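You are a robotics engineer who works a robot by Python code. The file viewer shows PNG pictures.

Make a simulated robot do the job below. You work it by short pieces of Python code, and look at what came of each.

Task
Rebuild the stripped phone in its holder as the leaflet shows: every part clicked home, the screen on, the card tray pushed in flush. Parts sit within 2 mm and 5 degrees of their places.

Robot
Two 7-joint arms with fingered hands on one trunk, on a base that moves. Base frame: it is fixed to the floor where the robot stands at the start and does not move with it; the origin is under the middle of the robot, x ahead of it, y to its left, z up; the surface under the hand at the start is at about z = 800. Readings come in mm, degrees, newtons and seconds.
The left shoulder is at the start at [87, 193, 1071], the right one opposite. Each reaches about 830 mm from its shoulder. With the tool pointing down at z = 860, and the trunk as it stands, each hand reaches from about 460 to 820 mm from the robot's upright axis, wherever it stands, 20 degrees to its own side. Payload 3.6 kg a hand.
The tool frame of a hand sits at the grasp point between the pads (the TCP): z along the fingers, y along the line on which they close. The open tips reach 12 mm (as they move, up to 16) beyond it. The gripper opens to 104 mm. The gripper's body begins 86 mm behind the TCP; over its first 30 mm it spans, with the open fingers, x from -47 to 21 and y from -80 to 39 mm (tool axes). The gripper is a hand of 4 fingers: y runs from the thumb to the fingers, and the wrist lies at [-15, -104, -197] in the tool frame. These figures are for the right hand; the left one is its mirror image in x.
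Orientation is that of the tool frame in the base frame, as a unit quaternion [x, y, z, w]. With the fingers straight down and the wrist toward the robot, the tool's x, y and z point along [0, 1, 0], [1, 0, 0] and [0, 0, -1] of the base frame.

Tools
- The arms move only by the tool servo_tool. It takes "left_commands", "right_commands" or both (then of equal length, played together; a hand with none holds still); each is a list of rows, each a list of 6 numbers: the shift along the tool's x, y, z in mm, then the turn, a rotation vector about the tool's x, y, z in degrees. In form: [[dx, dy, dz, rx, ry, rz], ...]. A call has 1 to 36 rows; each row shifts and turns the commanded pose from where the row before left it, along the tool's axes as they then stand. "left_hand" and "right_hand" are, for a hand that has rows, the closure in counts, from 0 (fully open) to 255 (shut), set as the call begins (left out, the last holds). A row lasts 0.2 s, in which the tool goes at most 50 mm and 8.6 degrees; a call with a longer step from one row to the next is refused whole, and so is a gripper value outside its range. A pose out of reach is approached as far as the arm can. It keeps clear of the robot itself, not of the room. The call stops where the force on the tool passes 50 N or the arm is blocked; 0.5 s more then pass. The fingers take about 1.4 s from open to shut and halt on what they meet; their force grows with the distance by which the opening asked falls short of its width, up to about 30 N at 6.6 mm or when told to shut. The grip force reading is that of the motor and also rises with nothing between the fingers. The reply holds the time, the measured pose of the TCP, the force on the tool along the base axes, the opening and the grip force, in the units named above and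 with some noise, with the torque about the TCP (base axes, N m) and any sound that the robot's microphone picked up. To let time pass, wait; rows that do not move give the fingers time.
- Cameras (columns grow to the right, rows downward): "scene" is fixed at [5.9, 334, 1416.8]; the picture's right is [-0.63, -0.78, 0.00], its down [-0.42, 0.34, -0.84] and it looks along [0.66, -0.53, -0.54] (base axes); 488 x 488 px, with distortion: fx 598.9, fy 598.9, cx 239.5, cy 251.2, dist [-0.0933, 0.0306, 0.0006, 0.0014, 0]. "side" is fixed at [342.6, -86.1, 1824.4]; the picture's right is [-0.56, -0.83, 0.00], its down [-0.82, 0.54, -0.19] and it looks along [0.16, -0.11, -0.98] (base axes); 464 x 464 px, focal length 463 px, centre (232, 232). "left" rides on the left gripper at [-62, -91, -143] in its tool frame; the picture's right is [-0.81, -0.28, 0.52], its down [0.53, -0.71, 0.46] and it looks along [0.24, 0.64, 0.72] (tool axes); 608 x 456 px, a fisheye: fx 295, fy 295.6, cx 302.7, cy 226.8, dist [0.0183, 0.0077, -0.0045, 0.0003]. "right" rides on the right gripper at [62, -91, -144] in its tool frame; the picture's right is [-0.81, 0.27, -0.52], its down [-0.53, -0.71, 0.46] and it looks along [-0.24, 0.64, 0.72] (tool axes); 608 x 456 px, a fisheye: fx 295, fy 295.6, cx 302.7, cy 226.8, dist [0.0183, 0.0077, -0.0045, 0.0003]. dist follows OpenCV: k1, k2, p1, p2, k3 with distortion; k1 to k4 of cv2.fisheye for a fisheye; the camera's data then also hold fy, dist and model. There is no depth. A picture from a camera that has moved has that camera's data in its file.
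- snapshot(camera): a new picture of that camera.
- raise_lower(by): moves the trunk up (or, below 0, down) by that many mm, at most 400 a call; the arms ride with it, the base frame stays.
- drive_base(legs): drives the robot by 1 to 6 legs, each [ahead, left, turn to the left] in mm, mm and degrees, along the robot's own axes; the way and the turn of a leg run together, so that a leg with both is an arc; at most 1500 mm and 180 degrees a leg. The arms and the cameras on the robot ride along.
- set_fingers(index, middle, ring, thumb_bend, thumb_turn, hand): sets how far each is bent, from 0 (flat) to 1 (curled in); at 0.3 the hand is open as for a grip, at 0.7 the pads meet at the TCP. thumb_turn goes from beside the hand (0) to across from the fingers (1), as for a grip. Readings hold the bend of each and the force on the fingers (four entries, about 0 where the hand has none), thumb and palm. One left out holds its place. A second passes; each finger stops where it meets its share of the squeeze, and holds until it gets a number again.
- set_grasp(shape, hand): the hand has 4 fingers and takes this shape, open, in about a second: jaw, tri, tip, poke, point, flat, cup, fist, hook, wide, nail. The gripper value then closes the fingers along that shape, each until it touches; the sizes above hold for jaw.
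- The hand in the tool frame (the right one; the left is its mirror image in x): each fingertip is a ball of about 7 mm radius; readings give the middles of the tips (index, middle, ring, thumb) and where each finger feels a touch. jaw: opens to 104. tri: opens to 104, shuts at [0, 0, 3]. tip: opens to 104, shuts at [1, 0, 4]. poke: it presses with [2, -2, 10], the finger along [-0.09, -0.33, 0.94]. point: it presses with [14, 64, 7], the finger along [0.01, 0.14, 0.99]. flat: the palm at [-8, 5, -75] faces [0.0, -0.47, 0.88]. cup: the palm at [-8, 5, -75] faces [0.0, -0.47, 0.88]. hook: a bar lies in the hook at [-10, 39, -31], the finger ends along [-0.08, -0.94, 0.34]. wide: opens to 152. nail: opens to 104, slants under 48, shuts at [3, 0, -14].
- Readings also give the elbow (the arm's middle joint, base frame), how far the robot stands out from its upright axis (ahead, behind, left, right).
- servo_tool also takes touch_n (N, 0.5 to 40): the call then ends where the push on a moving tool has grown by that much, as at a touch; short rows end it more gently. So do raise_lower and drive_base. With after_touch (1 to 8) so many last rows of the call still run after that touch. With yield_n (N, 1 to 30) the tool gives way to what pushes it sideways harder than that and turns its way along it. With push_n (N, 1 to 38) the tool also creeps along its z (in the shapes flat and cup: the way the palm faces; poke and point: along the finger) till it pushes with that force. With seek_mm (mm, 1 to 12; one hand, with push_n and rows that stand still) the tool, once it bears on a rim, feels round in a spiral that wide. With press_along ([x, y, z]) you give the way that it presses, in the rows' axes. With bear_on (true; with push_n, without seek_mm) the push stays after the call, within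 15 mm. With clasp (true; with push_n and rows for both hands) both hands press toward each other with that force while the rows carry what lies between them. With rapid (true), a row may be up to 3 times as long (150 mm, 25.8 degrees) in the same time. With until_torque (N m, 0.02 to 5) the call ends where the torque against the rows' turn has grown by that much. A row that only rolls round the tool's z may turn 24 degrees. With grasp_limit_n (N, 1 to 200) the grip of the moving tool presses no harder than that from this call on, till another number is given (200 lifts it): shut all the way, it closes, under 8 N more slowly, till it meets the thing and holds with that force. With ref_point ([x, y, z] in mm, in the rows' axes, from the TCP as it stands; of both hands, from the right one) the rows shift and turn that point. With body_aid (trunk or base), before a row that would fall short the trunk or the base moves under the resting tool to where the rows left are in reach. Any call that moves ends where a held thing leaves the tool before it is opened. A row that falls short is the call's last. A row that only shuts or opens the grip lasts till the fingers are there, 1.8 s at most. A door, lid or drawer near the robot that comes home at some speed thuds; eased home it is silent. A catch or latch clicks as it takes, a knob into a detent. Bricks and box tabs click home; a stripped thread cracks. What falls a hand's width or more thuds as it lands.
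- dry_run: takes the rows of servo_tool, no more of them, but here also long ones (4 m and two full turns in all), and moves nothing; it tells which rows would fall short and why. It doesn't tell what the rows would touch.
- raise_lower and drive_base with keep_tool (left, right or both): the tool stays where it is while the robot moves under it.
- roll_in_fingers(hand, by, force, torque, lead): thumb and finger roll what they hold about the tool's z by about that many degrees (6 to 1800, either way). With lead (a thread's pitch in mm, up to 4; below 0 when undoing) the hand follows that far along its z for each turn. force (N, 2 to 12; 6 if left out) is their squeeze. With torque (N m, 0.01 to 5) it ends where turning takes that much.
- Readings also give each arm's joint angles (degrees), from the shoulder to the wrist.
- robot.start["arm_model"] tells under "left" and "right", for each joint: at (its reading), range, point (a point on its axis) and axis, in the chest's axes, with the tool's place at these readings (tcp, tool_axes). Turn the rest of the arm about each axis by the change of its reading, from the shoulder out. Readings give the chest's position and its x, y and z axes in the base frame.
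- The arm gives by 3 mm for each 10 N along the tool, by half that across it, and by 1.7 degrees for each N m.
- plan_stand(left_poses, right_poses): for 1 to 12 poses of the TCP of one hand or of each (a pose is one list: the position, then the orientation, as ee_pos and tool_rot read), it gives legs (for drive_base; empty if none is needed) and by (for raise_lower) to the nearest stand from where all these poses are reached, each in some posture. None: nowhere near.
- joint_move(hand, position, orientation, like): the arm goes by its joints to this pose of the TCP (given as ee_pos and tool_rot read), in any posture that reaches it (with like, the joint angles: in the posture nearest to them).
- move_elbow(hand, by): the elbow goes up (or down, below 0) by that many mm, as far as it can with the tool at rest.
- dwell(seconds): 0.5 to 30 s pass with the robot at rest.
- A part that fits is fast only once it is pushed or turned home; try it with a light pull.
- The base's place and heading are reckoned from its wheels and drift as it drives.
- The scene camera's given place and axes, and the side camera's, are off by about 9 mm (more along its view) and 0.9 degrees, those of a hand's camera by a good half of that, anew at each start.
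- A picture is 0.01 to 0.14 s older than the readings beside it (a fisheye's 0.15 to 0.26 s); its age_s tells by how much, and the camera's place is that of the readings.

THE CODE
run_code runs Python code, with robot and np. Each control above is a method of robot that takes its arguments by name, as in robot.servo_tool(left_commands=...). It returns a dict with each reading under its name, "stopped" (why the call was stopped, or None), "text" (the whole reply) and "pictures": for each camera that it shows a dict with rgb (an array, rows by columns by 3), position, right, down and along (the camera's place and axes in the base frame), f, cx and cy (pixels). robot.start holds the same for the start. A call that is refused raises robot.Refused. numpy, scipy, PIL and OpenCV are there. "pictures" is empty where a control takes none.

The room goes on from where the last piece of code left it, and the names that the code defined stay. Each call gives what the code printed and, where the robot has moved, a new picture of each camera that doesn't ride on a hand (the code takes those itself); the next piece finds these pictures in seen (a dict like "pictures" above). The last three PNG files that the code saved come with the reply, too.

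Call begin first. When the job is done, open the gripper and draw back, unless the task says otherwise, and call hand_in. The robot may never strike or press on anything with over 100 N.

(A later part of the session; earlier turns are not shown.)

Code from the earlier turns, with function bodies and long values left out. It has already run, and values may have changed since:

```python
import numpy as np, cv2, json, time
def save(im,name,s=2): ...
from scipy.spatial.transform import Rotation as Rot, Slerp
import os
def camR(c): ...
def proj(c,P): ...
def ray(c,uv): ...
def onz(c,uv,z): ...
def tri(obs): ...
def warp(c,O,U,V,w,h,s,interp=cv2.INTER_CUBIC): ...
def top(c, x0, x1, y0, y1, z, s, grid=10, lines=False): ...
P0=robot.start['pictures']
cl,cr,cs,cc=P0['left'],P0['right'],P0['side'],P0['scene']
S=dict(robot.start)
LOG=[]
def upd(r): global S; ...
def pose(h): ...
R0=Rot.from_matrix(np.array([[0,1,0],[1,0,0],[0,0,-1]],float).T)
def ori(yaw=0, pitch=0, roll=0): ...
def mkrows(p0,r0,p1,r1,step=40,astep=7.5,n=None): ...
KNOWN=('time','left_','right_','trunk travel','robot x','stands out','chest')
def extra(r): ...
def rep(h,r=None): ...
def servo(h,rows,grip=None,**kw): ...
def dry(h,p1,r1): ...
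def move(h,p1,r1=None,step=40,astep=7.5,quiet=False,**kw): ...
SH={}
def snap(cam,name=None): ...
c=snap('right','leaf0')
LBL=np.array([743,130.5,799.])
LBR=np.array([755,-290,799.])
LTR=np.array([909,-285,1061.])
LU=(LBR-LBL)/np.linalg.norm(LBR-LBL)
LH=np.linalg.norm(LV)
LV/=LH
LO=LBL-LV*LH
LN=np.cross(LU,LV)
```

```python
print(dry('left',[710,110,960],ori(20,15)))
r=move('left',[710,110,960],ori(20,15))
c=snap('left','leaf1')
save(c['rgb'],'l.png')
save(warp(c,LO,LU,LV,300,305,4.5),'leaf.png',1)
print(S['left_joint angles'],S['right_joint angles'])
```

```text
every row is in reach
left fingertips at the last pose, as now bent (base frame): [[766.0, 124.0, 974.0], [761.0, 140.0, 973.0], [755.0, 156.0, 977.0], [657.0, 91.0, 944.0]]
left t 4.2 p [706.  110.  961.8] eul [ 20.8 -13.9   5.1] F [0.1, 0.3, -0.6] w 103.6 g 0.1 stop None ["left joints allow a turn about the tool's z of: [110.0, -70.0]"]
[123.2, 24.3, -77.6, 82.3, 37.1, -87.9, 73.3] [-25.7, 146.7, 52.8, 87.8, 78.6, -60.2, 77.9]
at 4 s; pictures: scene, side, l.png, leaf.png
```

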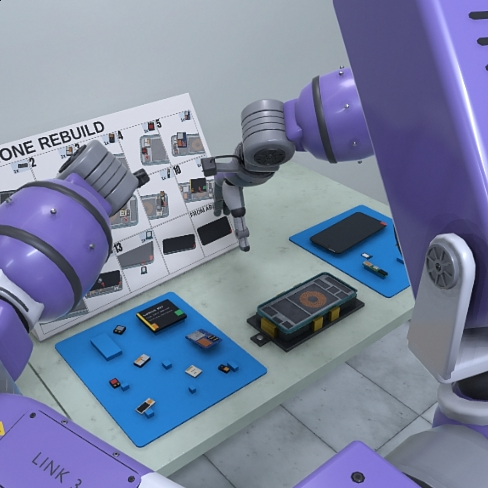

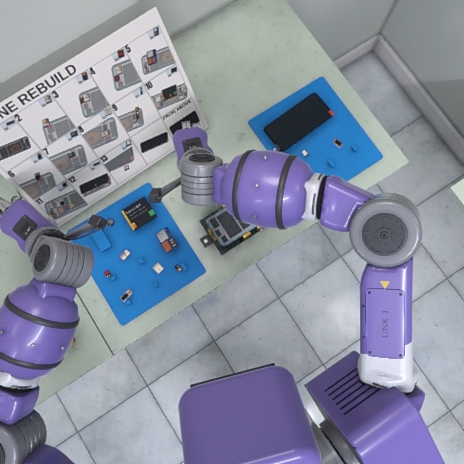

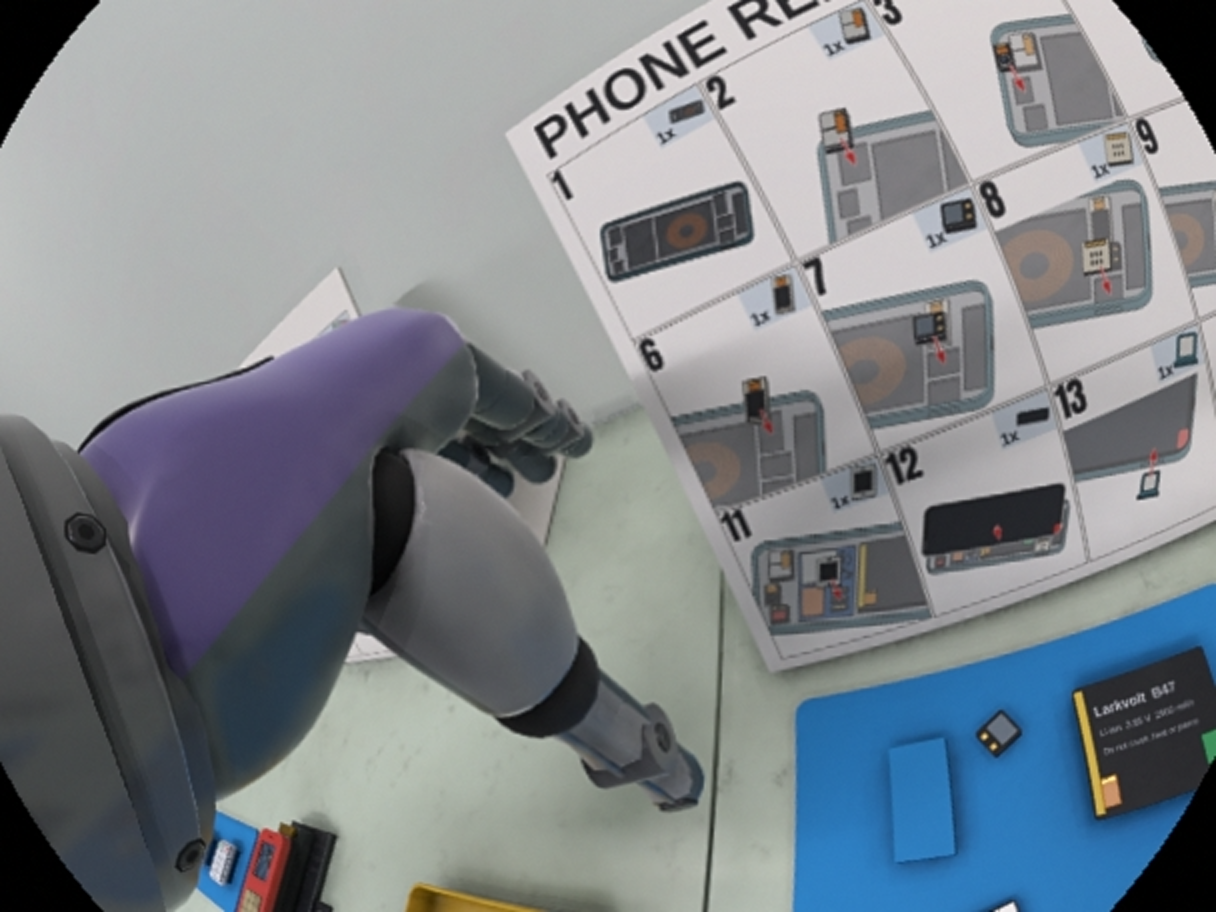

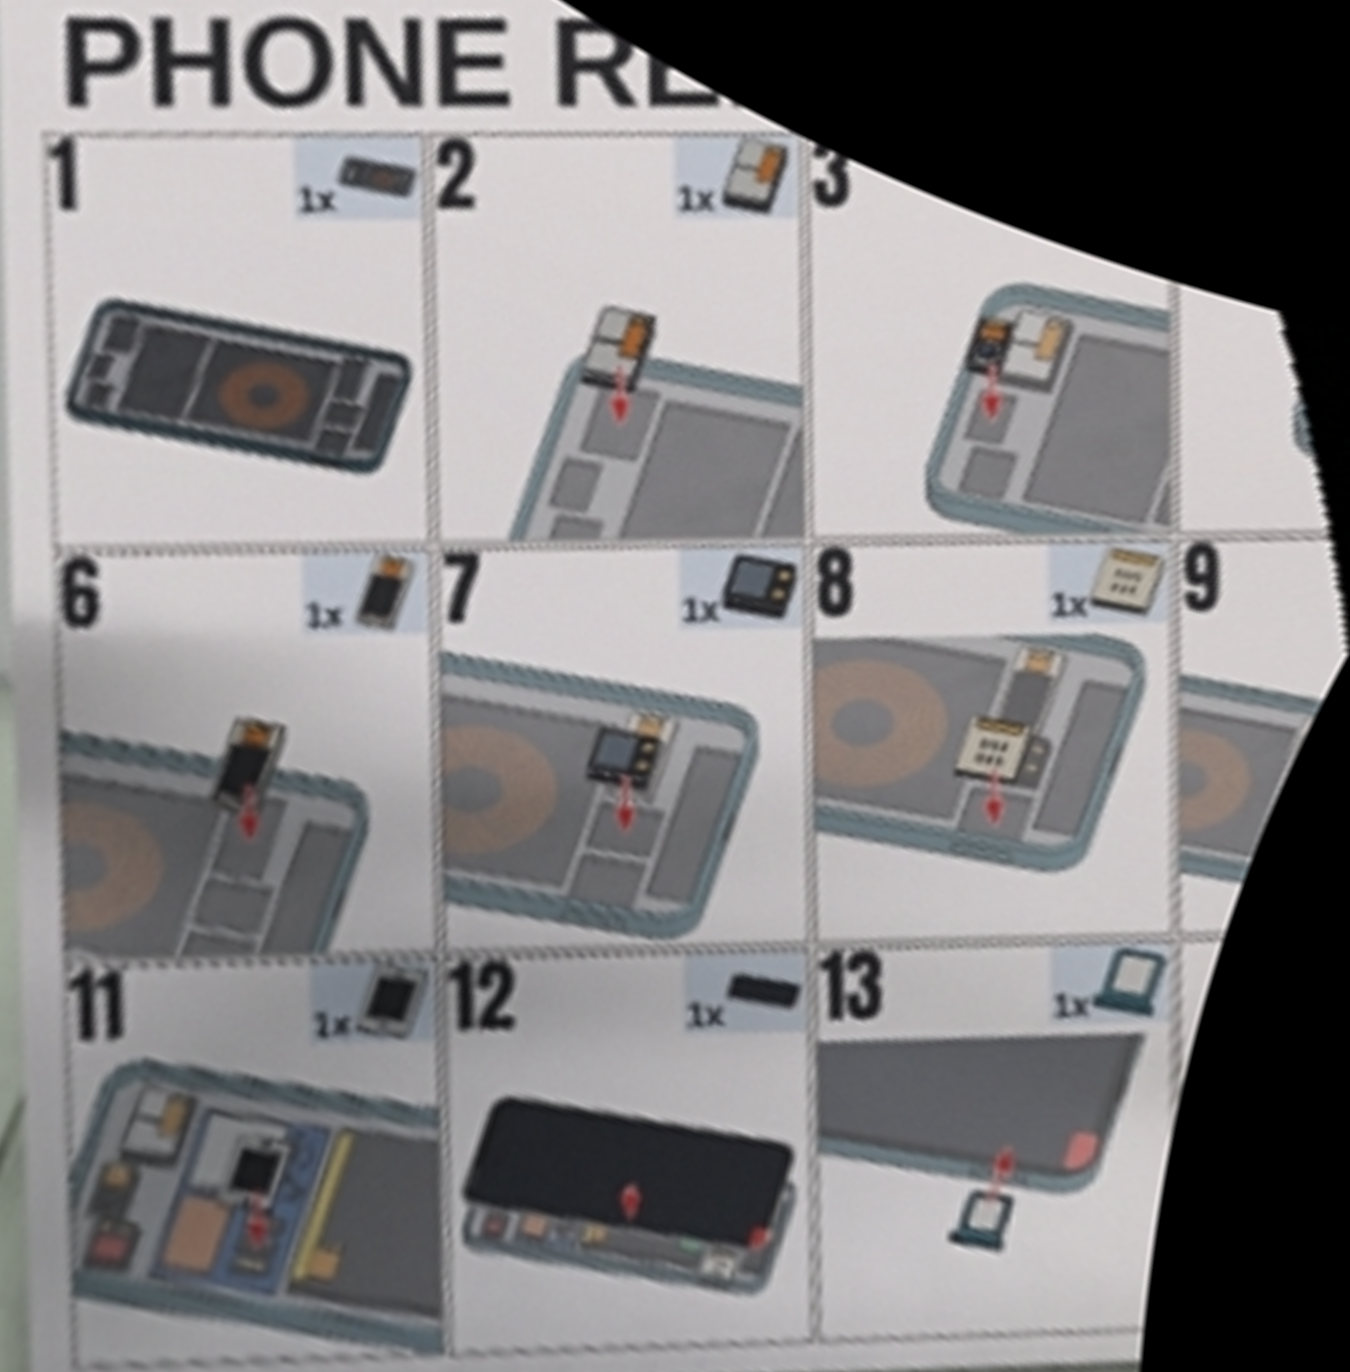

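```python
r=upd(robot.dwell(seconds=1)); rep('left',r); rep('right',r)
print(r['text'])
AM=robot.start['arm_model']
def fk_chest(h,q,full=False):
    m=AM[h]; R=np.eye(3); t=np.zeros(3); pts=[];axs=[]
    for i in range(7):
        a=np.array(m['axis'][i]);a=a/np.linalg.norm(a); p=np.array(m['point'][i])
        pts.append(R@p+t); axs.append(R@a)
        Ri=Rot.from_rotvec(a*np.radians(q[i]-m['at'][i])).as_matrix()
        t=R@(p-Ri@p)+t; R=R@Ri
    P=R@np.array(m['tcp'])+t; T=R@np.array(m['tool_axes']).T
    return (P,T,np.array(pts),np.array(axs)) if full else (P,T)
def fk(h,q,full=False):
    C=np.array(S['chest axes']).T; c=np.array(S['chest position'])
    o=fk_chest(h,q,True)
    if full: return C@o[0]+c, Rot.from_matrix(C@o[1]), o[2]@C.T+c, o[3]@C.T
    return C@o[0]+c, Rot.from_matrix(C@o[1])
for h in('left','right'):
    p,rr=fk(h,S[h+'_joint angles']); print(p,pose(h)[0],np.degrees((rr.inv()*pose(h)[1]).as_rotvec()))
    print(fk(h,S[h+'_joint angles'],True)[2])
```

```text
left t 5.2 p [706.1 109.9 961.6] eul [ 20.8 -14.    5.1] F [-0.3, -0.6, -0.4] w 103.6 g 0.0 stop None []
right t 5.2 p [ 660.3 -198.1  922.1] eul [-20.    0.   -0.2] F [0.4, 0.6, -0.4] w 103.8 g 0.0 stop None []
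time: 5.2
left_ee_pos: [706.1, 109.9, 961.6]
left_tool_rot: [0.567, 0.813, 0.105, 0.075]
left_wrist_force: [-0.3, -0.6, -0.4]
left_mean force: [0.1, -0.28, -0.19]
left_wrist_torque: [0.0, 0.0, -0.03]
left_width: 103.6
left_grasp_force: 0.0
left_shape: jaw
left_bend: [0.3, 0.3, 0.3, 0.3, 0.97]
left_finger forces: [0.1, 0.1, 0.1, 0.0, 0.0, 0.0]
left_fingertips: [[-6.5, 58.6, 2.8], [10.6, 58.6, 3.1], [28.2, 59.1, 0.3], [-0.6, -58.3, 1.9]]
left_joint angles: [123.1, 24.4, -77.6, 82.5, 36.9, -87.8, 73.5]
left_elbow: [382.5, 294.8, 1069.7]
right_ee_pos: [660.3, -198.1, 922.1]
right_tool_rot: [0.819, 0.573, -0.001, 0.001]
right_wrist_force: [0.4, 0.6, -0.4]
right_mean force: [-0.11, 0.1, 0.2]
right_wrist_torque: [-0.01, 0.01, -0.07]
right_width: 103.8
right_grasp_force: 0.0
right_shape: jaw
right_bend: [0.3, 0.3, 0.3, 0.3, 0.97]
right_finger forces: [0.0, 0.0, 0.0, 0.1, 0.0, 0.0]
right_fingertips: [[6.2, 58.4, 2.9], [-10.3, 58.9, 4.3], [-28.3, 59.4, -0.1], [0.9, -59.0, 1.9]]
right_joint angles: [-25.7, 146.7, 52.8, 87.8, 78.6, -60.1, 77.9]
right_elbow: [334.7, -346.3, 1188.7]
trunk travel left (down, up): [-300.0, 236.0]
robot x, y, heading: [-1.2, -1.5, -0.2]
stands out: [773.0, 284.0, 367.0, 424.0]
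chest position: [70.7, 1.1, 1079.3]
chest axes: [[0.8258, 0.0, -0.5639], [0.0, 1.0, 0.0], [0.5639, 0.0, 0.8258]]
[706.38 111.66 961.17] [706.1 109.9 961.6] [ 0.13 -0.06 -0.  ]
[[  87.22  125.7  1068.02]
 [  87.22  193.7  1068.02]
 [ 172.42  232.38 1066.26]
 [ 383.15  296.71 1067.94]
 [ 456.1   235.72 1085.24]
 [ 558.65   73.6  1124.74]
 [ 599.33   88.51 1090.83]]
[ 660.66 -196.5   921.54] [ 660.3 -198.1  922.1] [ 0.04 -0.09  0.06]
[[  87.22 -123.5  1068.02]
 [  87.22 -191.5  1068.02]
 [ 154.99 -242.9  1107.07]
 [ 332.95 -343.37 1189.33]
 [ 418.6  -300.78 1175.25]
 [ 557.26 -174.64 1118.61]
 [ 588.4  -186.03 1074.69]]
at 5 s; pictures: scene, side
```

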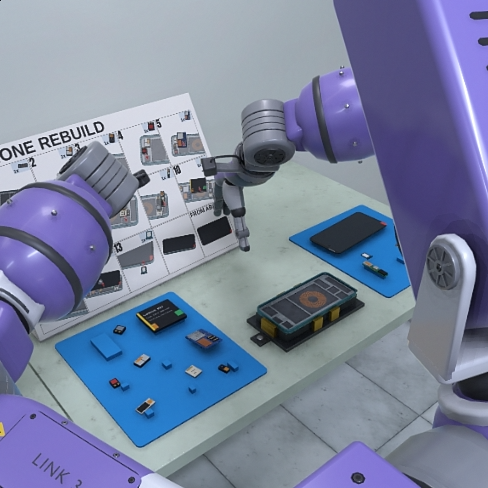

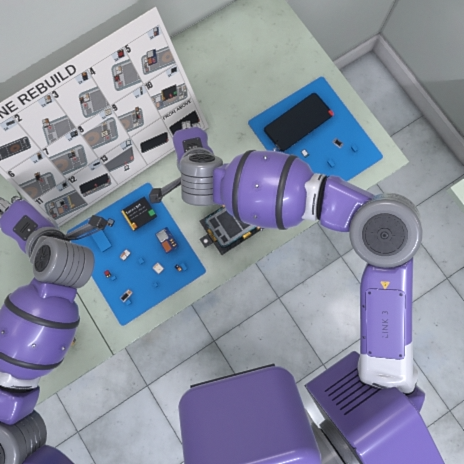

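```python
def eul(q): return (q*R0.inv()).as_euler('ZYX',degrees=True)*[1,-1,1]
def rep(h,r=None):
    p,q=pose(h)
    print(h,'t',S['time'],'p',p,'ypr',eul(q).round(1),'F',S[h+'_wrist_force'],'w',S[h+'_width'],'g',S[h+'_grasp_force'],'stop',S['stopped'],extra(r) if r else '')
def rodr(a,t):
    K=np.array([[0,-a[2],a[1]],[a[2],0,-a[0]],[-a[1],a[0],0]]); return np.eye(3)+np.sin(t)*K+(1-np.cos(t))*K@K
AMn={h:dict(ax=[np.array(a)/np.linalg.norm(a) for a in AM[h]['axis']],pt=[np.array(p) for p in AM[h]['point']],at=np.array(AM[h]['at']),rng=np.array(AM[h]['range']),tcp=np.array(AM[h]['tcp']),T=np.array(AM[h]['tool_axes']).T) for h in AM}
def fkf(h,q,C,c):
    m=AMn[h]; R=C.copy(); t=c.copy(); pts=np.zeros((7,3));axs=np.zeros((7,3))
    for i in range(7):
        p=m['pt'][i]; pts[i]=R@p+t; axs[i]=R@m['ax'][i]
        Ri=rodr(m['ax'][i],np.radians(q[i]-m['at'][i])); t=R@(p-Ri@p)+t; R=R@Ri
    return R@m['tcp']+t,R@m['T'],pts,axs
def ik(h,p,r,q0=None,it=40,marg=4,dc=(0,0,0)):
    C=np.array(S['chest axes']).T; c=np.array(S['chest position'])+np.array(dc)
    q=np.array(S[h+'_joint angles'] if q0 is None else q0,float); rng=AMn[h]['rng']; Rt=r.as_matrix()
    for k in range(it):
        P,T,pts,axs=fkf(h,q,C,c)
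        e=np.r_[(p-P)/200,cv2.Rodrigues(Rt@T.T)[0].ravel()]
        if np.linalg.norm(e)<2e-3: return q,True,pts
        J=np.vstack([np.cross(axs,P-pts).T/200,axs.T])
        n=np.linalg.norm(e)
        if n>0.4: e=e*0.4/n
        free=np.ones(7,bool)
        for j in range(3):
            Jf=J*free; dq=np.degrees(Jf.T@np.linalg.solve(Jf@Jf.T+1e-3*np.eye(6),e))
            bad=((q+dq<rng[:,0]+marg)&(dq<0))|((q+dq>rng[:,1]-marg)&(dq>0))
            if not bad.any(): break
            free&=~bad
        q=np.clip(q+dq,rng[:,0]+marg,rng[:,1]-marg)
    return q,False,pts
# camera mount in the tool frame
MOUNT={}
for h in('left','right'):
    c=P0[h]; p=np.array(robot.start[h+'_ee_pos']); r=Rot.from_quat(robot.start[h+'_tool_rot'])
    MOUNT[h]=(r.inv().apply(c['position']-p), r.inv().as_matrix()@camR(c)); print(MOUNT[h])
def camat(h,p,r,mount=None):
    t,M=(mount or MOUNT[h]); c={k:P0[h][k] for k in('f','fy','cx','cy','dist','model')}
    W=r.as_matrix()@M; c.update(position=p+r.apply(t),right=W[:,0],down=W[:,1],along=W[:,2]); return c
def mir(h,P):
    P=np.array(P,float)
    if h=='left': P[...,0]*=-1
    return P
HANDP=np.array([[6,59,3,10],[-11,59,4,10],[-28,60,0,10],[0,-60,2,10],[10,65,-30,14],[-30,65,-30,14],[10,40,-80,20],[-30,40,-80,20],[0,-55,-40,16],[-10,-30,-90,35],[-15,-60,-140,48],[-15,-104,-197,58],[62,-91,-144,28]],float)
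def handpts(h,p,r): return p+r.apply(mir(h,HANDP[:,:3])),HANDP[:,3]
def clear_leaf(P,rad):
    d=P-LO; u=np.clip(d@LU,0,425); v=np.clip(d@LV,0,305)
    Q=LO+u[:,None]*LU+v[:,None]*LV
    return np.min(np.linalg.norm(P-Q,axis=1)-rad)
MASK=np.zeros((456,608),np.uint8); cv2.circle(MASK,(303,227),325,1,-1)
cv2.fillPoly(MASK,[np.array([(608,160),(370,140),(300,200),(310,260),(250,360),(260,390),(350,340),(410,300),(500,410),(560,456),(608,456)])],0)
MASK[0]=MASK[-1]=0;MASK[:,0]=MASK[:,-1]=0
DM={'right':cv2.distanceTransform(MASK,cv2.DIST_L2,3)}; DM['left']=DM['right'][:,::-1]
def planview(h,T,dirv,d,pix=60,cone=25,zmin=835,cl=25,N=4000,seed=0,extra_ok=None,yaw=(-90,90),pit=(-50,50),rol=(-50,50),top=5):
    rs=np.random.RandomState(seed); T=np.array(T,float); dirv=np.array(dirv,float);dirv/=np.linalg.norm(dirv)
    p0,r0=pose(h); out=[]
    for i in range(N):
        v=Rot.from_rotvec(rs.randn(3)*np.radians(cone)/2).apply(dirv)
        a=np.degrees(np.arccos(min(1,v@dirv)))
        if a>cone: continue
        ypr=(rs.uniform(*yaw),rs.uniform(*pit),rs.uniform(*rol)); r=ori(*ypr)
        p=T-v*d-r.apply(MOUNT[h][0]); c=camat(h,p,r); uv=proj(c,T)
        if not(0<=uv[0]<607 and 0<=uv[1]<455) or DM[h][int(uv[1]),int(uv[0])]<pix: continue
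        P,rad=handpts(h,p,r)
        if (P[:,2]-rad).min()<zmin or clear_leaf(P,rad)<cl: continue
        if extra_ok and not extra_ok(P,rad): continue
        out.append((np.degrees((r0.inv()*r).magnitude())+a,p,r,ypr,uv,a))
    out.sort(key=lambda x:x[0]); res=[]
    for o in out[:150]:
        q,ok,pts=ik(h,o[1],o[2])
        if not ok: continue
        arm=np.array([pts[3]*(1-s)+pts[5]*s for s in np.linspace(0,1,5)])
        if arm[:,2].min()-70<zmin+20 or clear_leaf(arm,70)<cl: continue
        res.append((o[1],o[2])); print(o[1],np.round(o[3]),o[4].round(),round(o[5]),q.round())
        if len(res)>=top: break
    return res
def panel(k): 
    i,j=divmod(k-1,5); return LO+LU*(14+81.5*j+41)+LV*(30+89*i+45)
for k in(11,2,3): 
    print(k,panel(k)); V=planview('left',panel(k),LN,150,N=20000)
```

```text
(array([ -61.2 ,  -92.1 , -143.86]), array([[-0.81,  0.53,  0.24],
       [-0.27, -0.71,  0.65],
       [ 0.52,  0.46,  0.72]]))
(array([  62.5 ,  -90.6 , -144.94]), array([[-0.81, -0.53, -0.24],
       [ 0.28, -0.71,  0.64],
       [-0.52,  0.45,  0.72]]))
11 [770.39  76.26 842.92]
[787.86 175.53 887.97] [14. 41.  5.] [497. 284.] 6 [112.  28. -89.  75.  -0. -64.  89.]
[792.7  192.63 882.78] [ 6. 32. 12.] [523. 236.] 12 [115.  28. -88.  70.  13. -59.  73.]
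[741.2  210.24 872.64] [ 9. 21. 31.] [488. 105.] 4 [119.  23. -94.  70.  22. -82.  62.]
[767.57 211.33 889.45] [ 6. 36. 24.] [539. 169.] 4 [116.  29. -94.  77.   7. -72.  75.]
[765.06 184.02 887.39] [12. 36. 20.] [502. 223.] 10 [116.  24. -93.  74.   9. -77.  79.]
2 [862.91  -2.63 996.35]
[ 800.2   134.11 1005.08] [34. 37. 12.] [534. 127.] 11 [127.  -4. -90.  31.  18. -80.  74.]
[764.51 106.87 947.64] [57. 19. -6.] [535. 112.] 11 [125.  -7. -80.  28.  26. -90.  91.]
[ 822.44  117.83 1019.94] [ 49.  46. -12.] [535. 255.] 11 [125.  -3. -88.  35.   5. -77.  95.]
[ 795.66  124.73 1013.05] [41. 45.  8.] [540. 161.] 17 [126.  -7. -92.  31.  11. -84.  83.]
[ 821.55  123.75 1013.58] [ 54.  50. -20.] [544. 251.] 14 [122.   2. -89.  44.  -1. -79. 103.]
3 [865.23 -84.1  996.35]
at 5 s; pictures: none, as the robot has not moved
```

```python
print(onz(cr,(100/2,85/2),800), onz(cr,(200/2,42/2),800), tri([(cl,(348/2,313/2)),(SH['leaf1'],(339/2,268/2))]))
def shot(h,name,wait=0.5):
    upd(robot.dwell(seconds=wait)); return snap(h,name)
def panelimg(c,k,s=8):
    return warp(c,panel(k)-LU*48-LV*50,LU,LV,96,100,s)
move('left',[755,170,895],ori(12,34,18)); c=shot('left','p11')
ims=[panelimg(c,11),panelimg(c,6)]
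move('left',[790,115,1005],ori(40,40,4)); c=shot('left','p2')
save(np.hstack(ims),'a.png',1)
save(np.hstack([panelimg(c,2),panelimg(c,3)]),'b.png',1)
save(c['rgb'],'l.png')
```

```text
[803.76 312.28 800.  ] [982.1  312.02 800.  ] (array([ 944.14,  323.99, 1064.06]), [0.45012282885532895, 0.5956333498818323])
left t 6.3 p [756.8 169.5 894.9] ypr [11.6 34.1 18.2] F [-0.2, -0.1, -0.8] w 103.6 g 0.1 stop None ["left joints allow a turn about the tool's z of: [110.0, -60.0]"]
left t 8.4 p [ 793.7  114.4 1005.3] ypr [40.  40.   3.9] F [-0.1, 0.4, 0.5] w 103.6 g 0.1 stop None ["left joints allow a turn about the tool's z of: [100.0, 0.0]"]
at 9 s; pictures: scene, side, a.png, b.png, l.png
```

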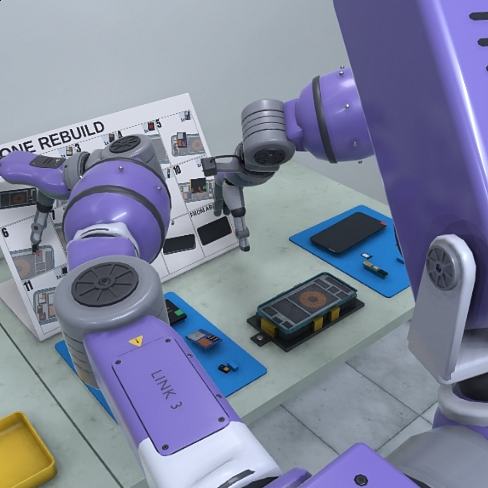

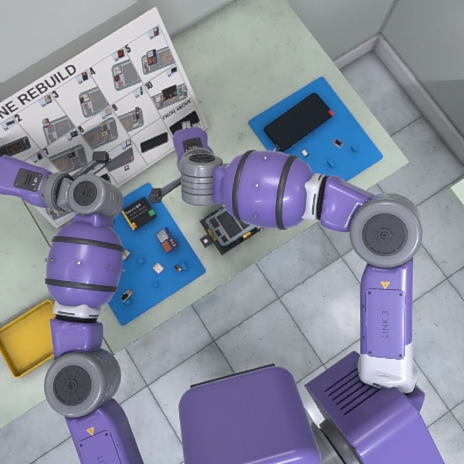

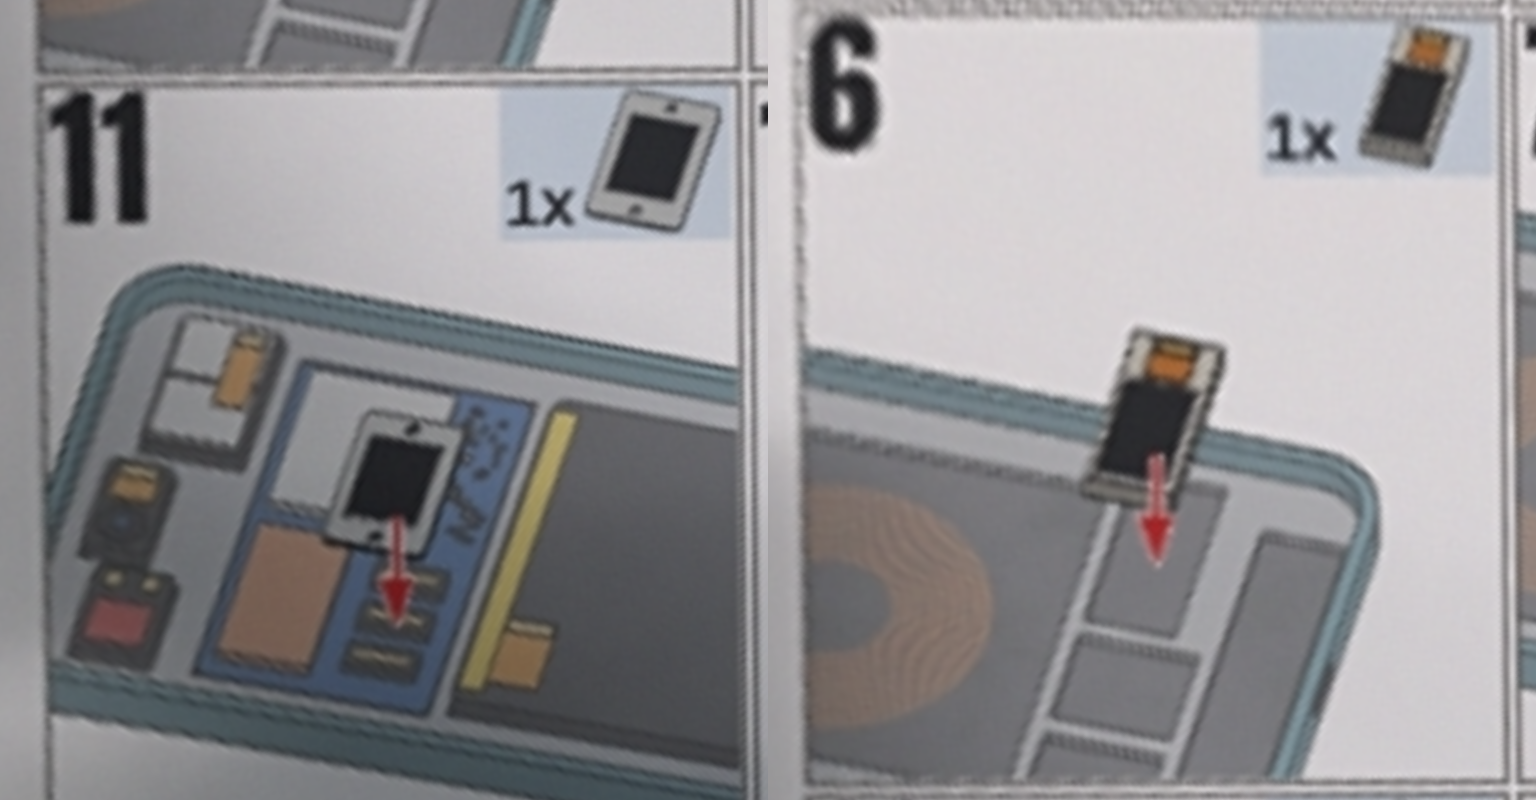

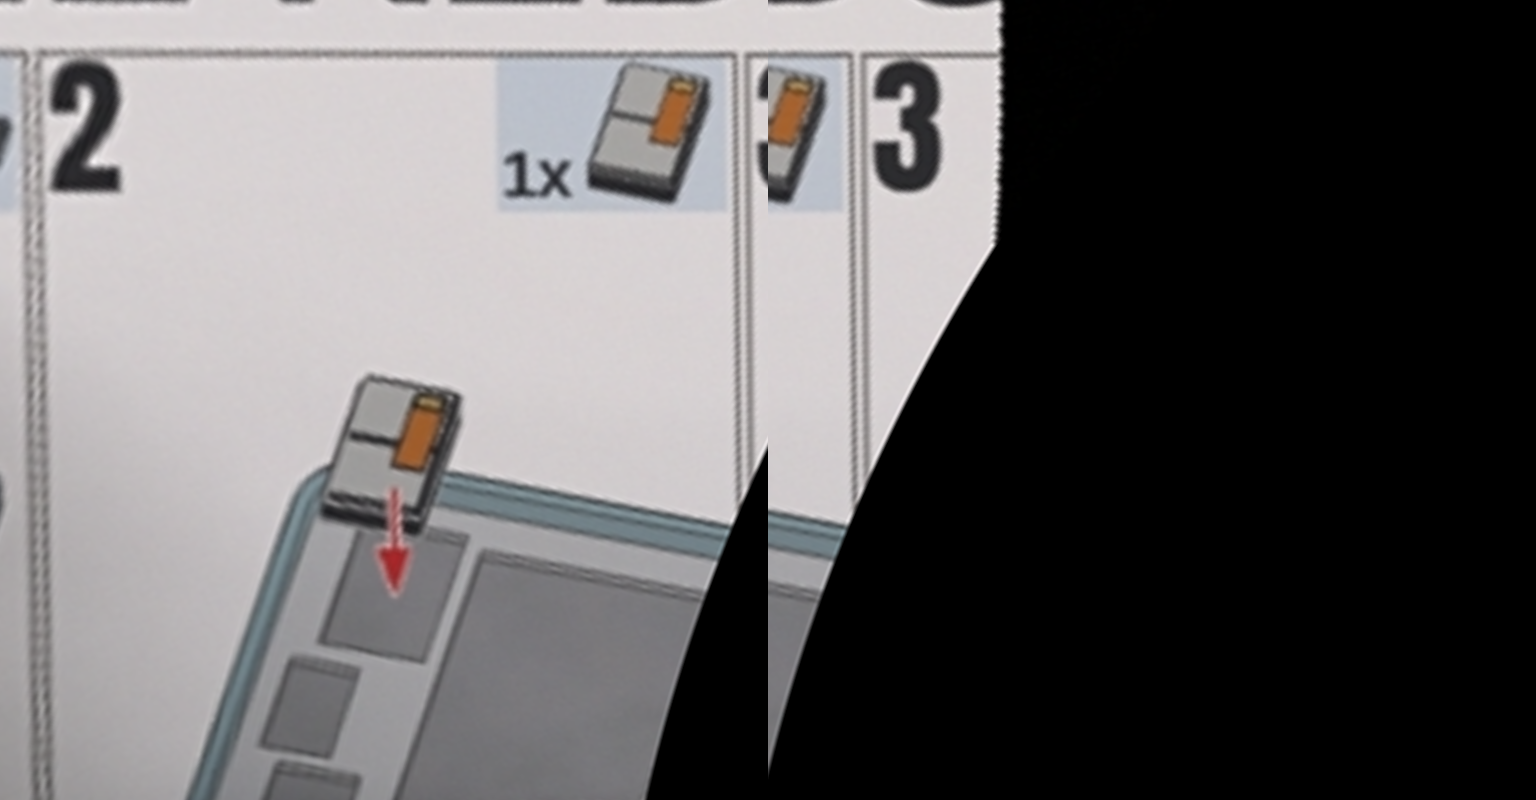

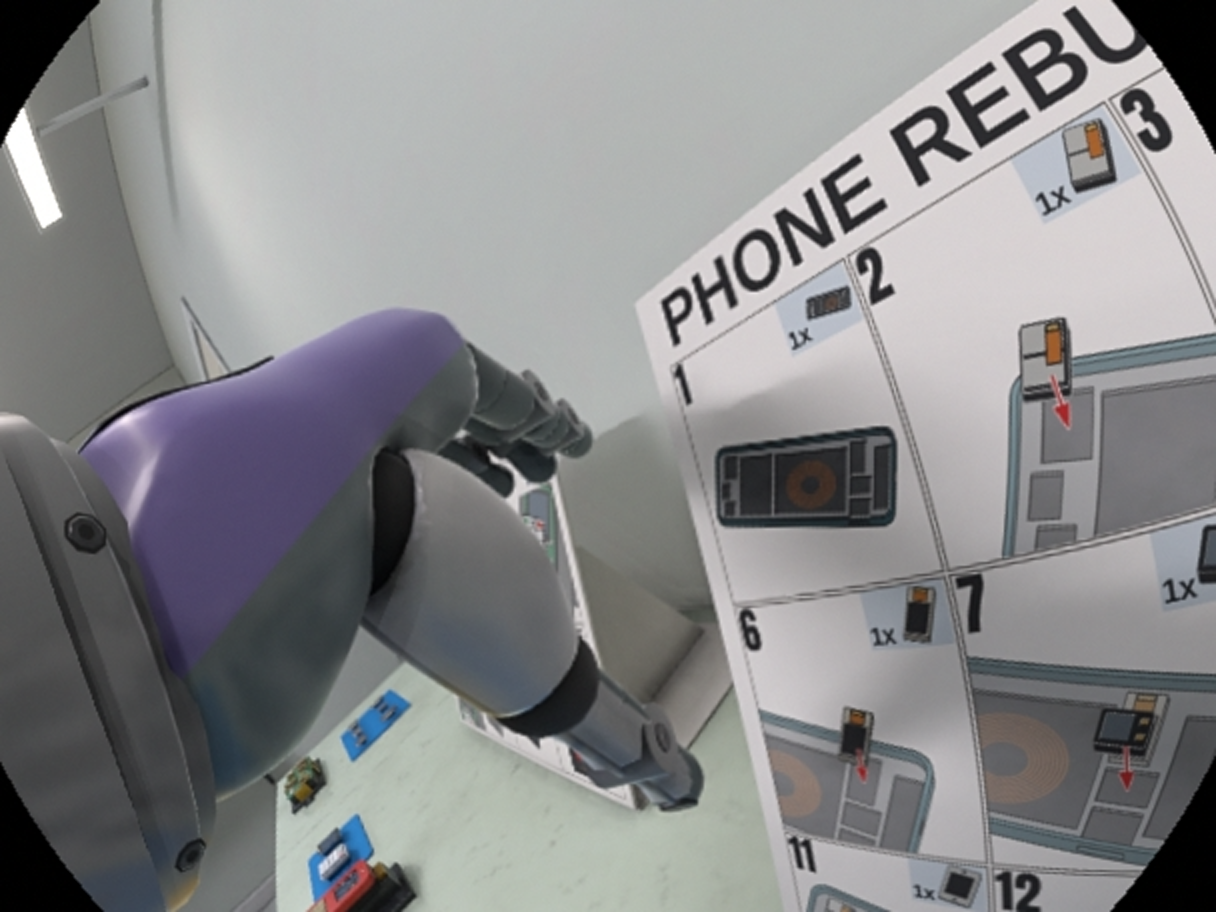

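```python
move('left',[600,170,1000],ori(20,0,0))
for k in(4,9,13): 
    print(k,panel(k)); V=planview('right',panel(k),LN,165,N=20000,top=3)
```

```text
left t 10.8 p [599.4 170.  999.6] ypr [20.   0.3  0. ] F [-0.4, -0.1, -0.2] w 103.7 g 0.1 stop None ["left joints allow a turn about the tool's z of: [140.0, -100.0]"]
4 [ 867.56 -165.57  996.35]
9 [ 822.46 -166.85  919.63]
[ 742.4  -304.42  890.  ] [-38.  23.  -1.] [ 78. 101.] 6 [-55. 143.  81.  74.  32. -74.  88.]
[ 730.61 -286.    867.53] [-52.  20.  12.] [ 67. 123.] 10 [-57. 143.  82.  78.  31. -78. 107.]
[ 772.18 -287.25  876.7 ] [-52.  11.  27.] [ 64. 242.] 11 [-48. 143.  67.  70.  45. -54. 116.]
13 [775.04 -86.67 842.92]
at 11 s; pictures: scene, side
```

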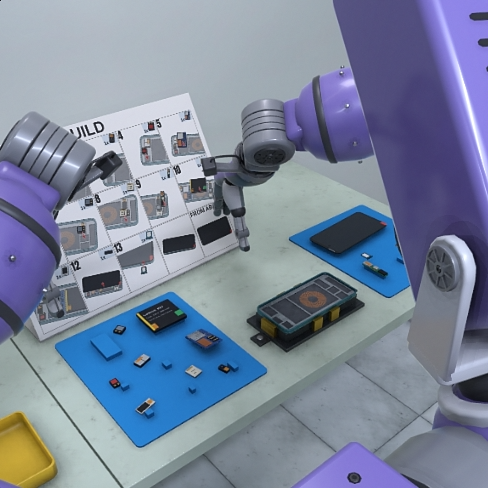

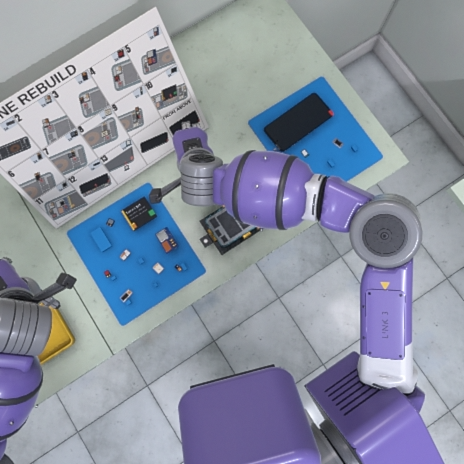

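```python
def chk(h,p,r):
    p0,r0=pose(h); m=1e9;z=1e9
    for s in np.linspace(0,1,11):
        P,rad=handpts(h,p0+(np.array(p)-p0)*s,r0*Rot.from_rotvec((r0.inv()*r).as_rotvec()*s)); m=min(m,clear_leaf(P,rad)); z=min(z,(P[:,2]-rad).min())
    return round(m),round(z)
for p,r in(([730,-295,900],ori(-40,22,2)),([700,-215,885],ori(-42,12,5))): print(chk('right',p,r))
move('right',[730,-295,900],ori(-40,22,2)); c=shot('right','p9')
save(np.hstack([panelimg(c,9),panelimg(c,10)]),'a.png',1)
print(chk('right',[685,-215,885],ori(-42,12,5)))
move('right',[685,-215,885],ori(-42,12,5)); c=shot('right','p13')
save(np.hstack([panelimg(c,8),panelimg(c,13)]),'b.png',1)
save(c['rgb'],'r.png')
```

```text
(42, 866)
(44, 861)
right t 12.0 p [ 735.  -295.2  898.8] ypr [-40.1  22.    2.1] F [0.5, 0.2, 0.3] w 103.8 g 0.0 stop None ["right joints allow a turn about the tool's z of: [10.0, -60.0]"]
(38, 861)
right t 13.6 p [ 680.3 -216.1  881. ] ypr [-41.9  12.    4.7] F [0.1, -0.7, 0.7] w 103.9 g 0.1 stop None ["right joints allow a turn about the tool's z of: [0.0, -70.0]"]
at 14 s; pictures: scene, side, a.png, b.png, r.png
```

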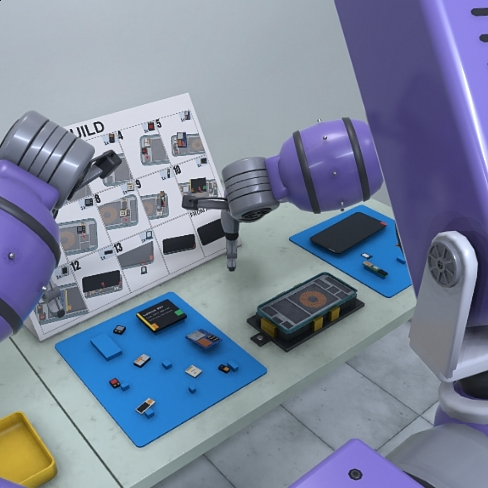

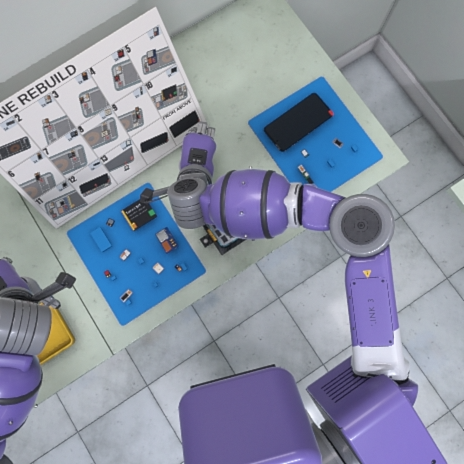

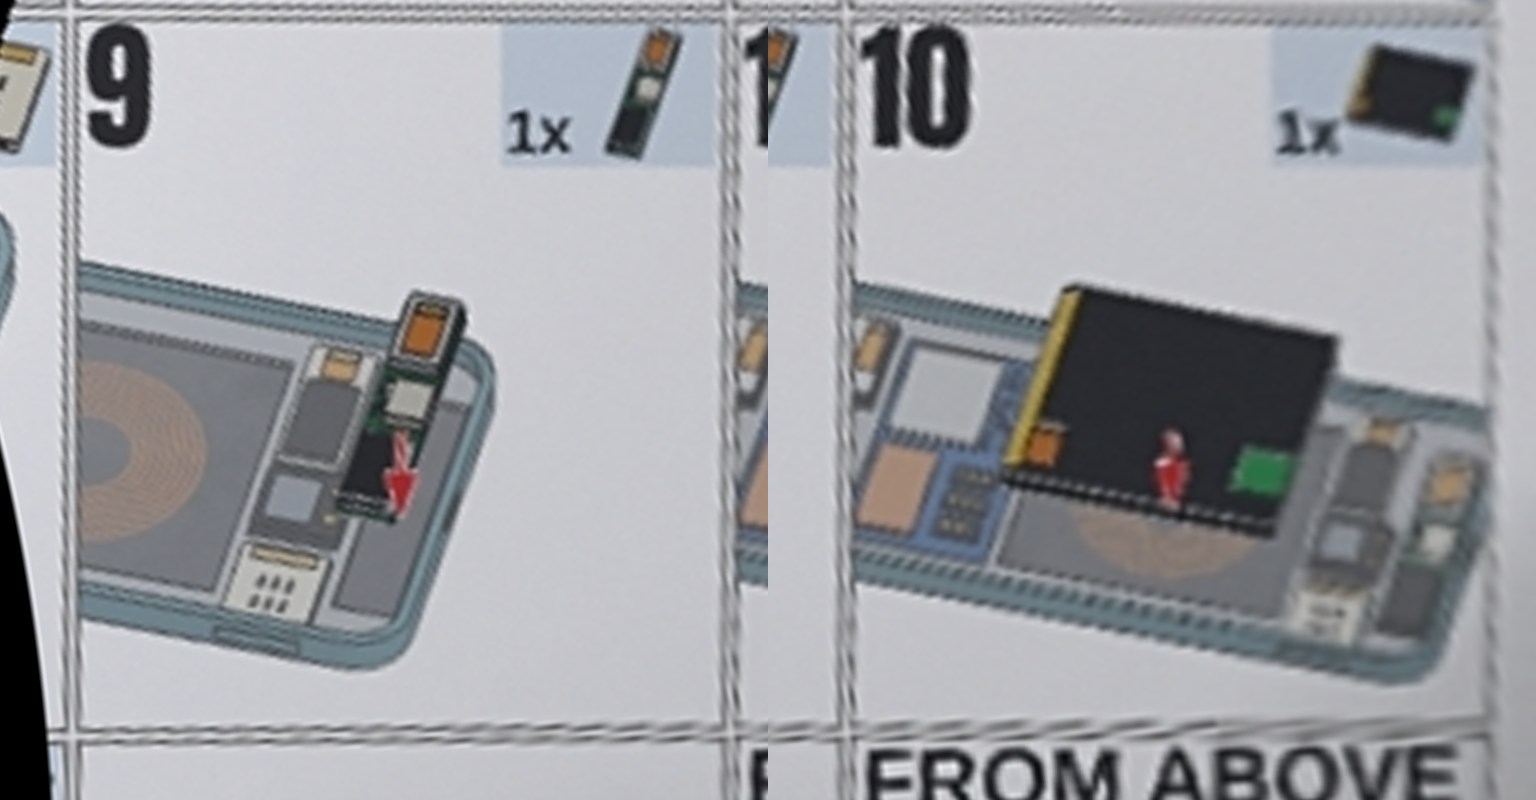

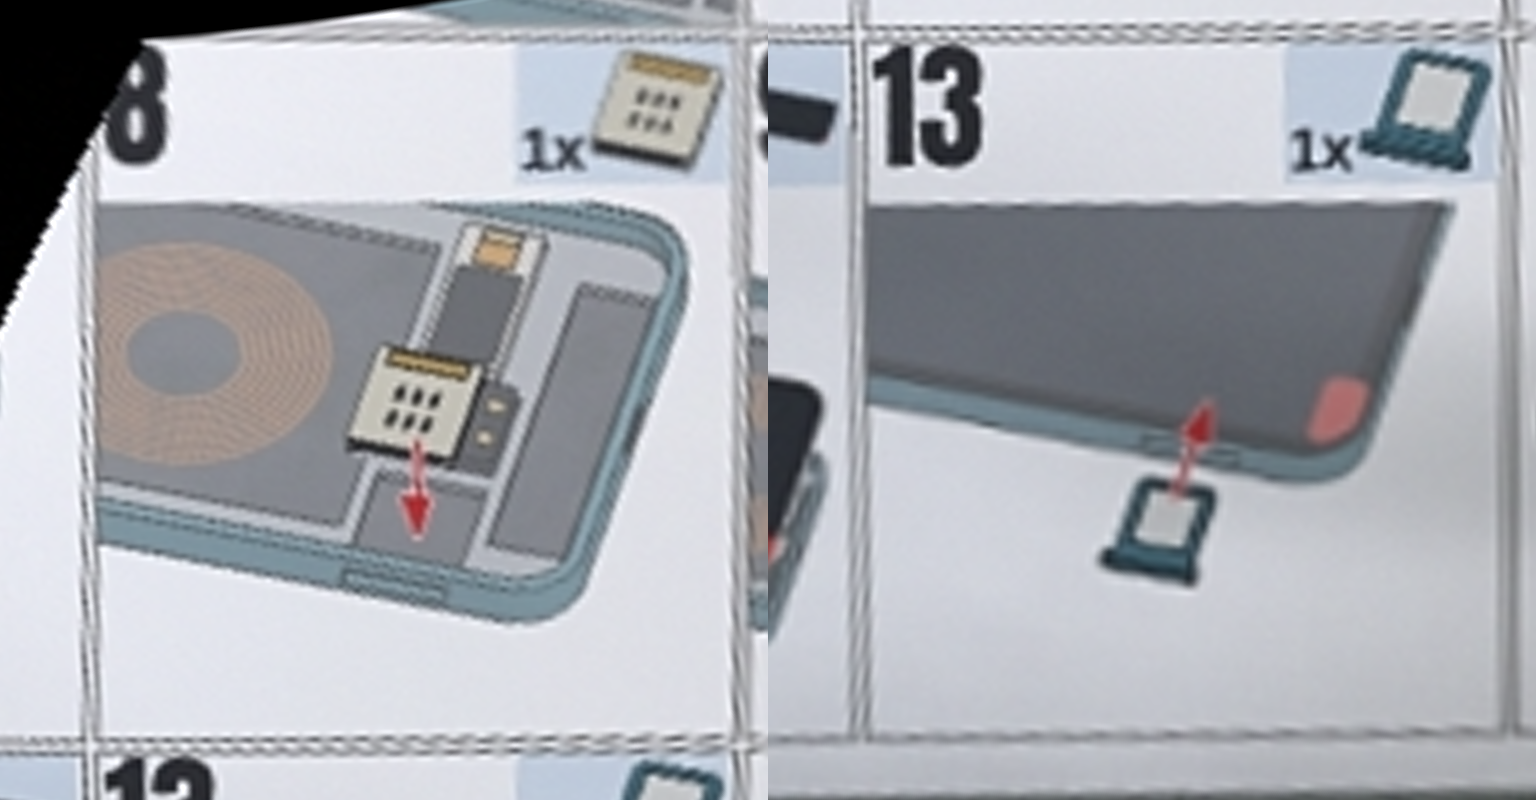

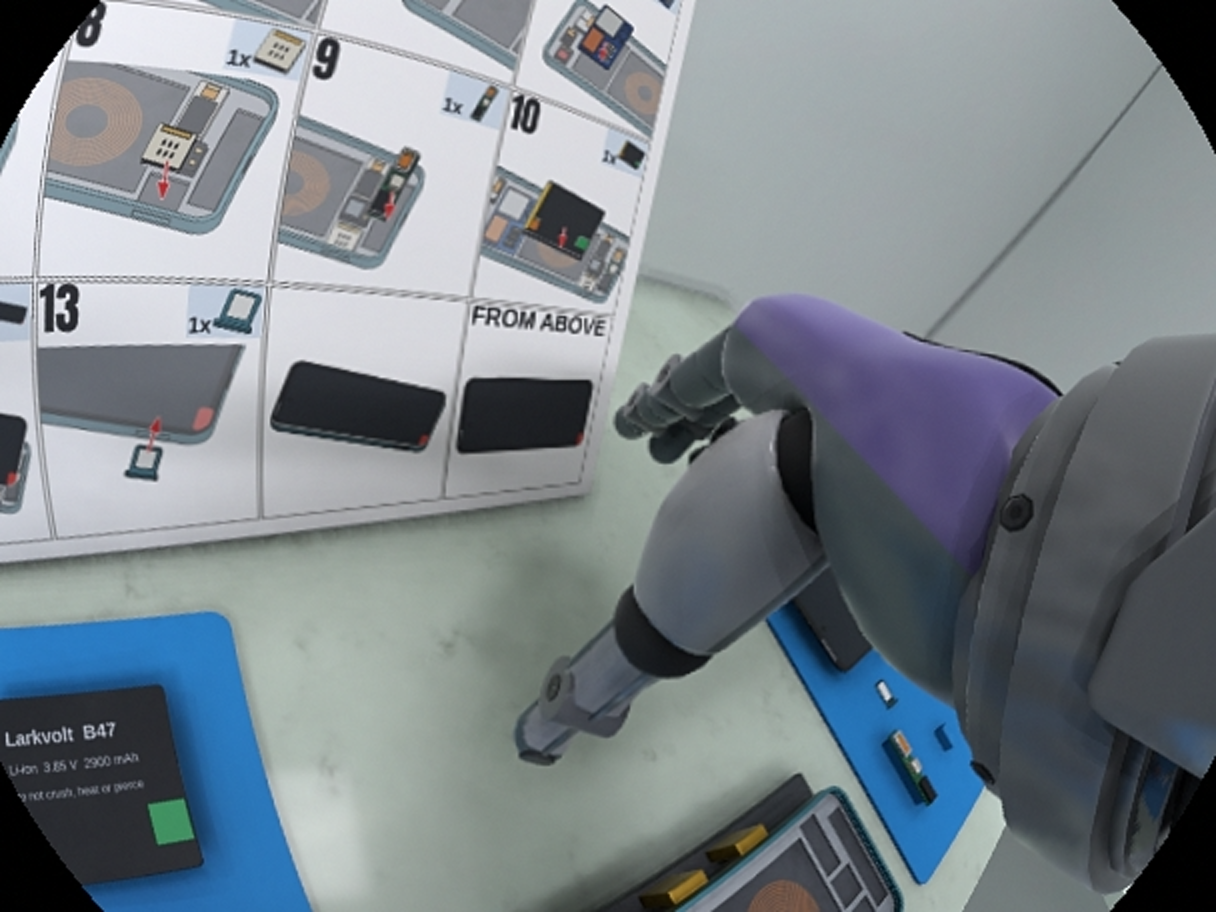

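```python
def yawrange(h,p,q0,dc=(0,0,0),y0=0):
    q,ok,_=ik(h,np.array(p,float),ori(y0),q0,it=80,dc=dc)
    if not ok: return None
    out=[]
    for sg in(-1,1):
        qq=q;y=y0
        while abs(y)<200:
            q2,ok,_=ik(h,np.array(p,float),ori(y+sg*5),qq,dc=dc)
            if not ok: break
            y+=sg*5;qq=q2
        out.append(y)
    return out,q.round()
qL=S['left_joint angles']; qR=[180-qL[0]-60,*qL[1:]]
print(qL,S['right_joint angles'])
PT=dict(phL=(528,-175,820),phR=(528,-305,820),cam=(600,30,805),fc=(508,-53,805),ear=(585,85,805),spk=(681,20,805),mot=(521,75,805),scr=(650,-475,815),cov=(540,-500,805))
for h,q0 in(('left',qL),('right',S['right_joint angles']),('right',[123,24,77,82,-37,-87,-73])):
    print(h)
    for k,p in PT.items(): print('  ',k,yawrange(h,p,q0))
```

```text
[121.5, 38.1, -62.9, 100.3, 54.1, -105.6, 68.4] [-41.1, 146.8, 64.1, 88.8, 52.4, -77.3, 107.7]
left
   phL ([-125, 30], array([109.,  -7., -83.,  82.,  37., -94.,  84.]))
   phR None
   cam ([-130, 110], array([104.,  26., -76.,  97.,  38., -83.,  68.]))
   fc ([-200, 100], array([104.,  16., -82., 109.,  35., -97.,  85.]))
   ear ([-145, 135], array([102.,  36., -74., 105.,  39., -82.,  66.]))
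   spk ([-80, 65], array([107.,  16., -75.,  72.,  41., -73.,  57.]))
   mot ([-200, 95], array([100.,  38., -76., 120.,  37., -89.,  75.]))
   scr None
   cov None
right
   phL ([-55, 135], array([-38., 127.,  58., 122.,  50., -60.,  85.]))
   phR ([-130, 165], array([-32., 108.,  52., 117.,  57., -49.,  59.]))
   cam None
   fc None
   ear None
   spk None
   mot None
   scr ([-90, 30], array([-43., 122.,  53.,  59., 114., -35.,  -6.]))
   cov ([-150, 70], array([-30.,  99.,  48.,  86.,  93., -36.,   4.]))
right
   phL None
   phR None
   cam None
   fc None
   ear None
   spk None
   mot None
   scr ([-100, 30], array([112.,   5.,  80.,  59., -40., -76., -66.]))
   cov ([-155, 70], array([108.,   1.,  84.,  86., -36., -91., -84.]))
at 14 s; pictures: none, as the robot has not moved
```

```python
move('right',[520,-400,1000],ori(-40,0,0))
print(dry('right',[420,-480,1050],ori(-120,0,0)))
move('right',[420,-480,1050],ori(-120,0,0)); c=shot('right','room')
save(c['rgb'],'r.png')
print(S['right_joint angles'])
print(onz(cs,(452,188),800),onz(cs,(380,45),0),onz(cs,(463,140),0), onz(cs,(408,163),800))
```

```text
right t 16.0 p [ 520.1 -400.2 1002.8] ypr [-39.7  -0.3   0.5] F [0.0, -0.3, -0.2] w 103.9 g 0.1 stop None ["right joints allow a turn about the tool's z of: [110.0, -150.0]"]
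every row is in reach
right fingertips at the last pose, as now bent (base frame): [[395.0, -534.0, 1047.0], [380.0, -527.0, 1046.0], [365.0, -518.0, 1050.0], [449.0, -430.0, 1047.0]]
right t 18.5 p [ 418.1 -480.5 1051.2] ypr [-120.6   -0.     0.5] F [0.4, 0.0, 0.8] w 103.9 g 0.1 stop None ["right joints allow a turn about the tool's z of: [60.0, -180.0]"]
[14.0, 124.1, 25.5, 93.9, 94.7, -115.5, 131.6]
[ 314.07 -674.53  800.  ] [  971.45 -1281.06     0.  ] [  428.91 -1303.53     0.  ] [ 417.85 -627.55  800.  ]
at 19 s; pictures: scene, side, r.png
```

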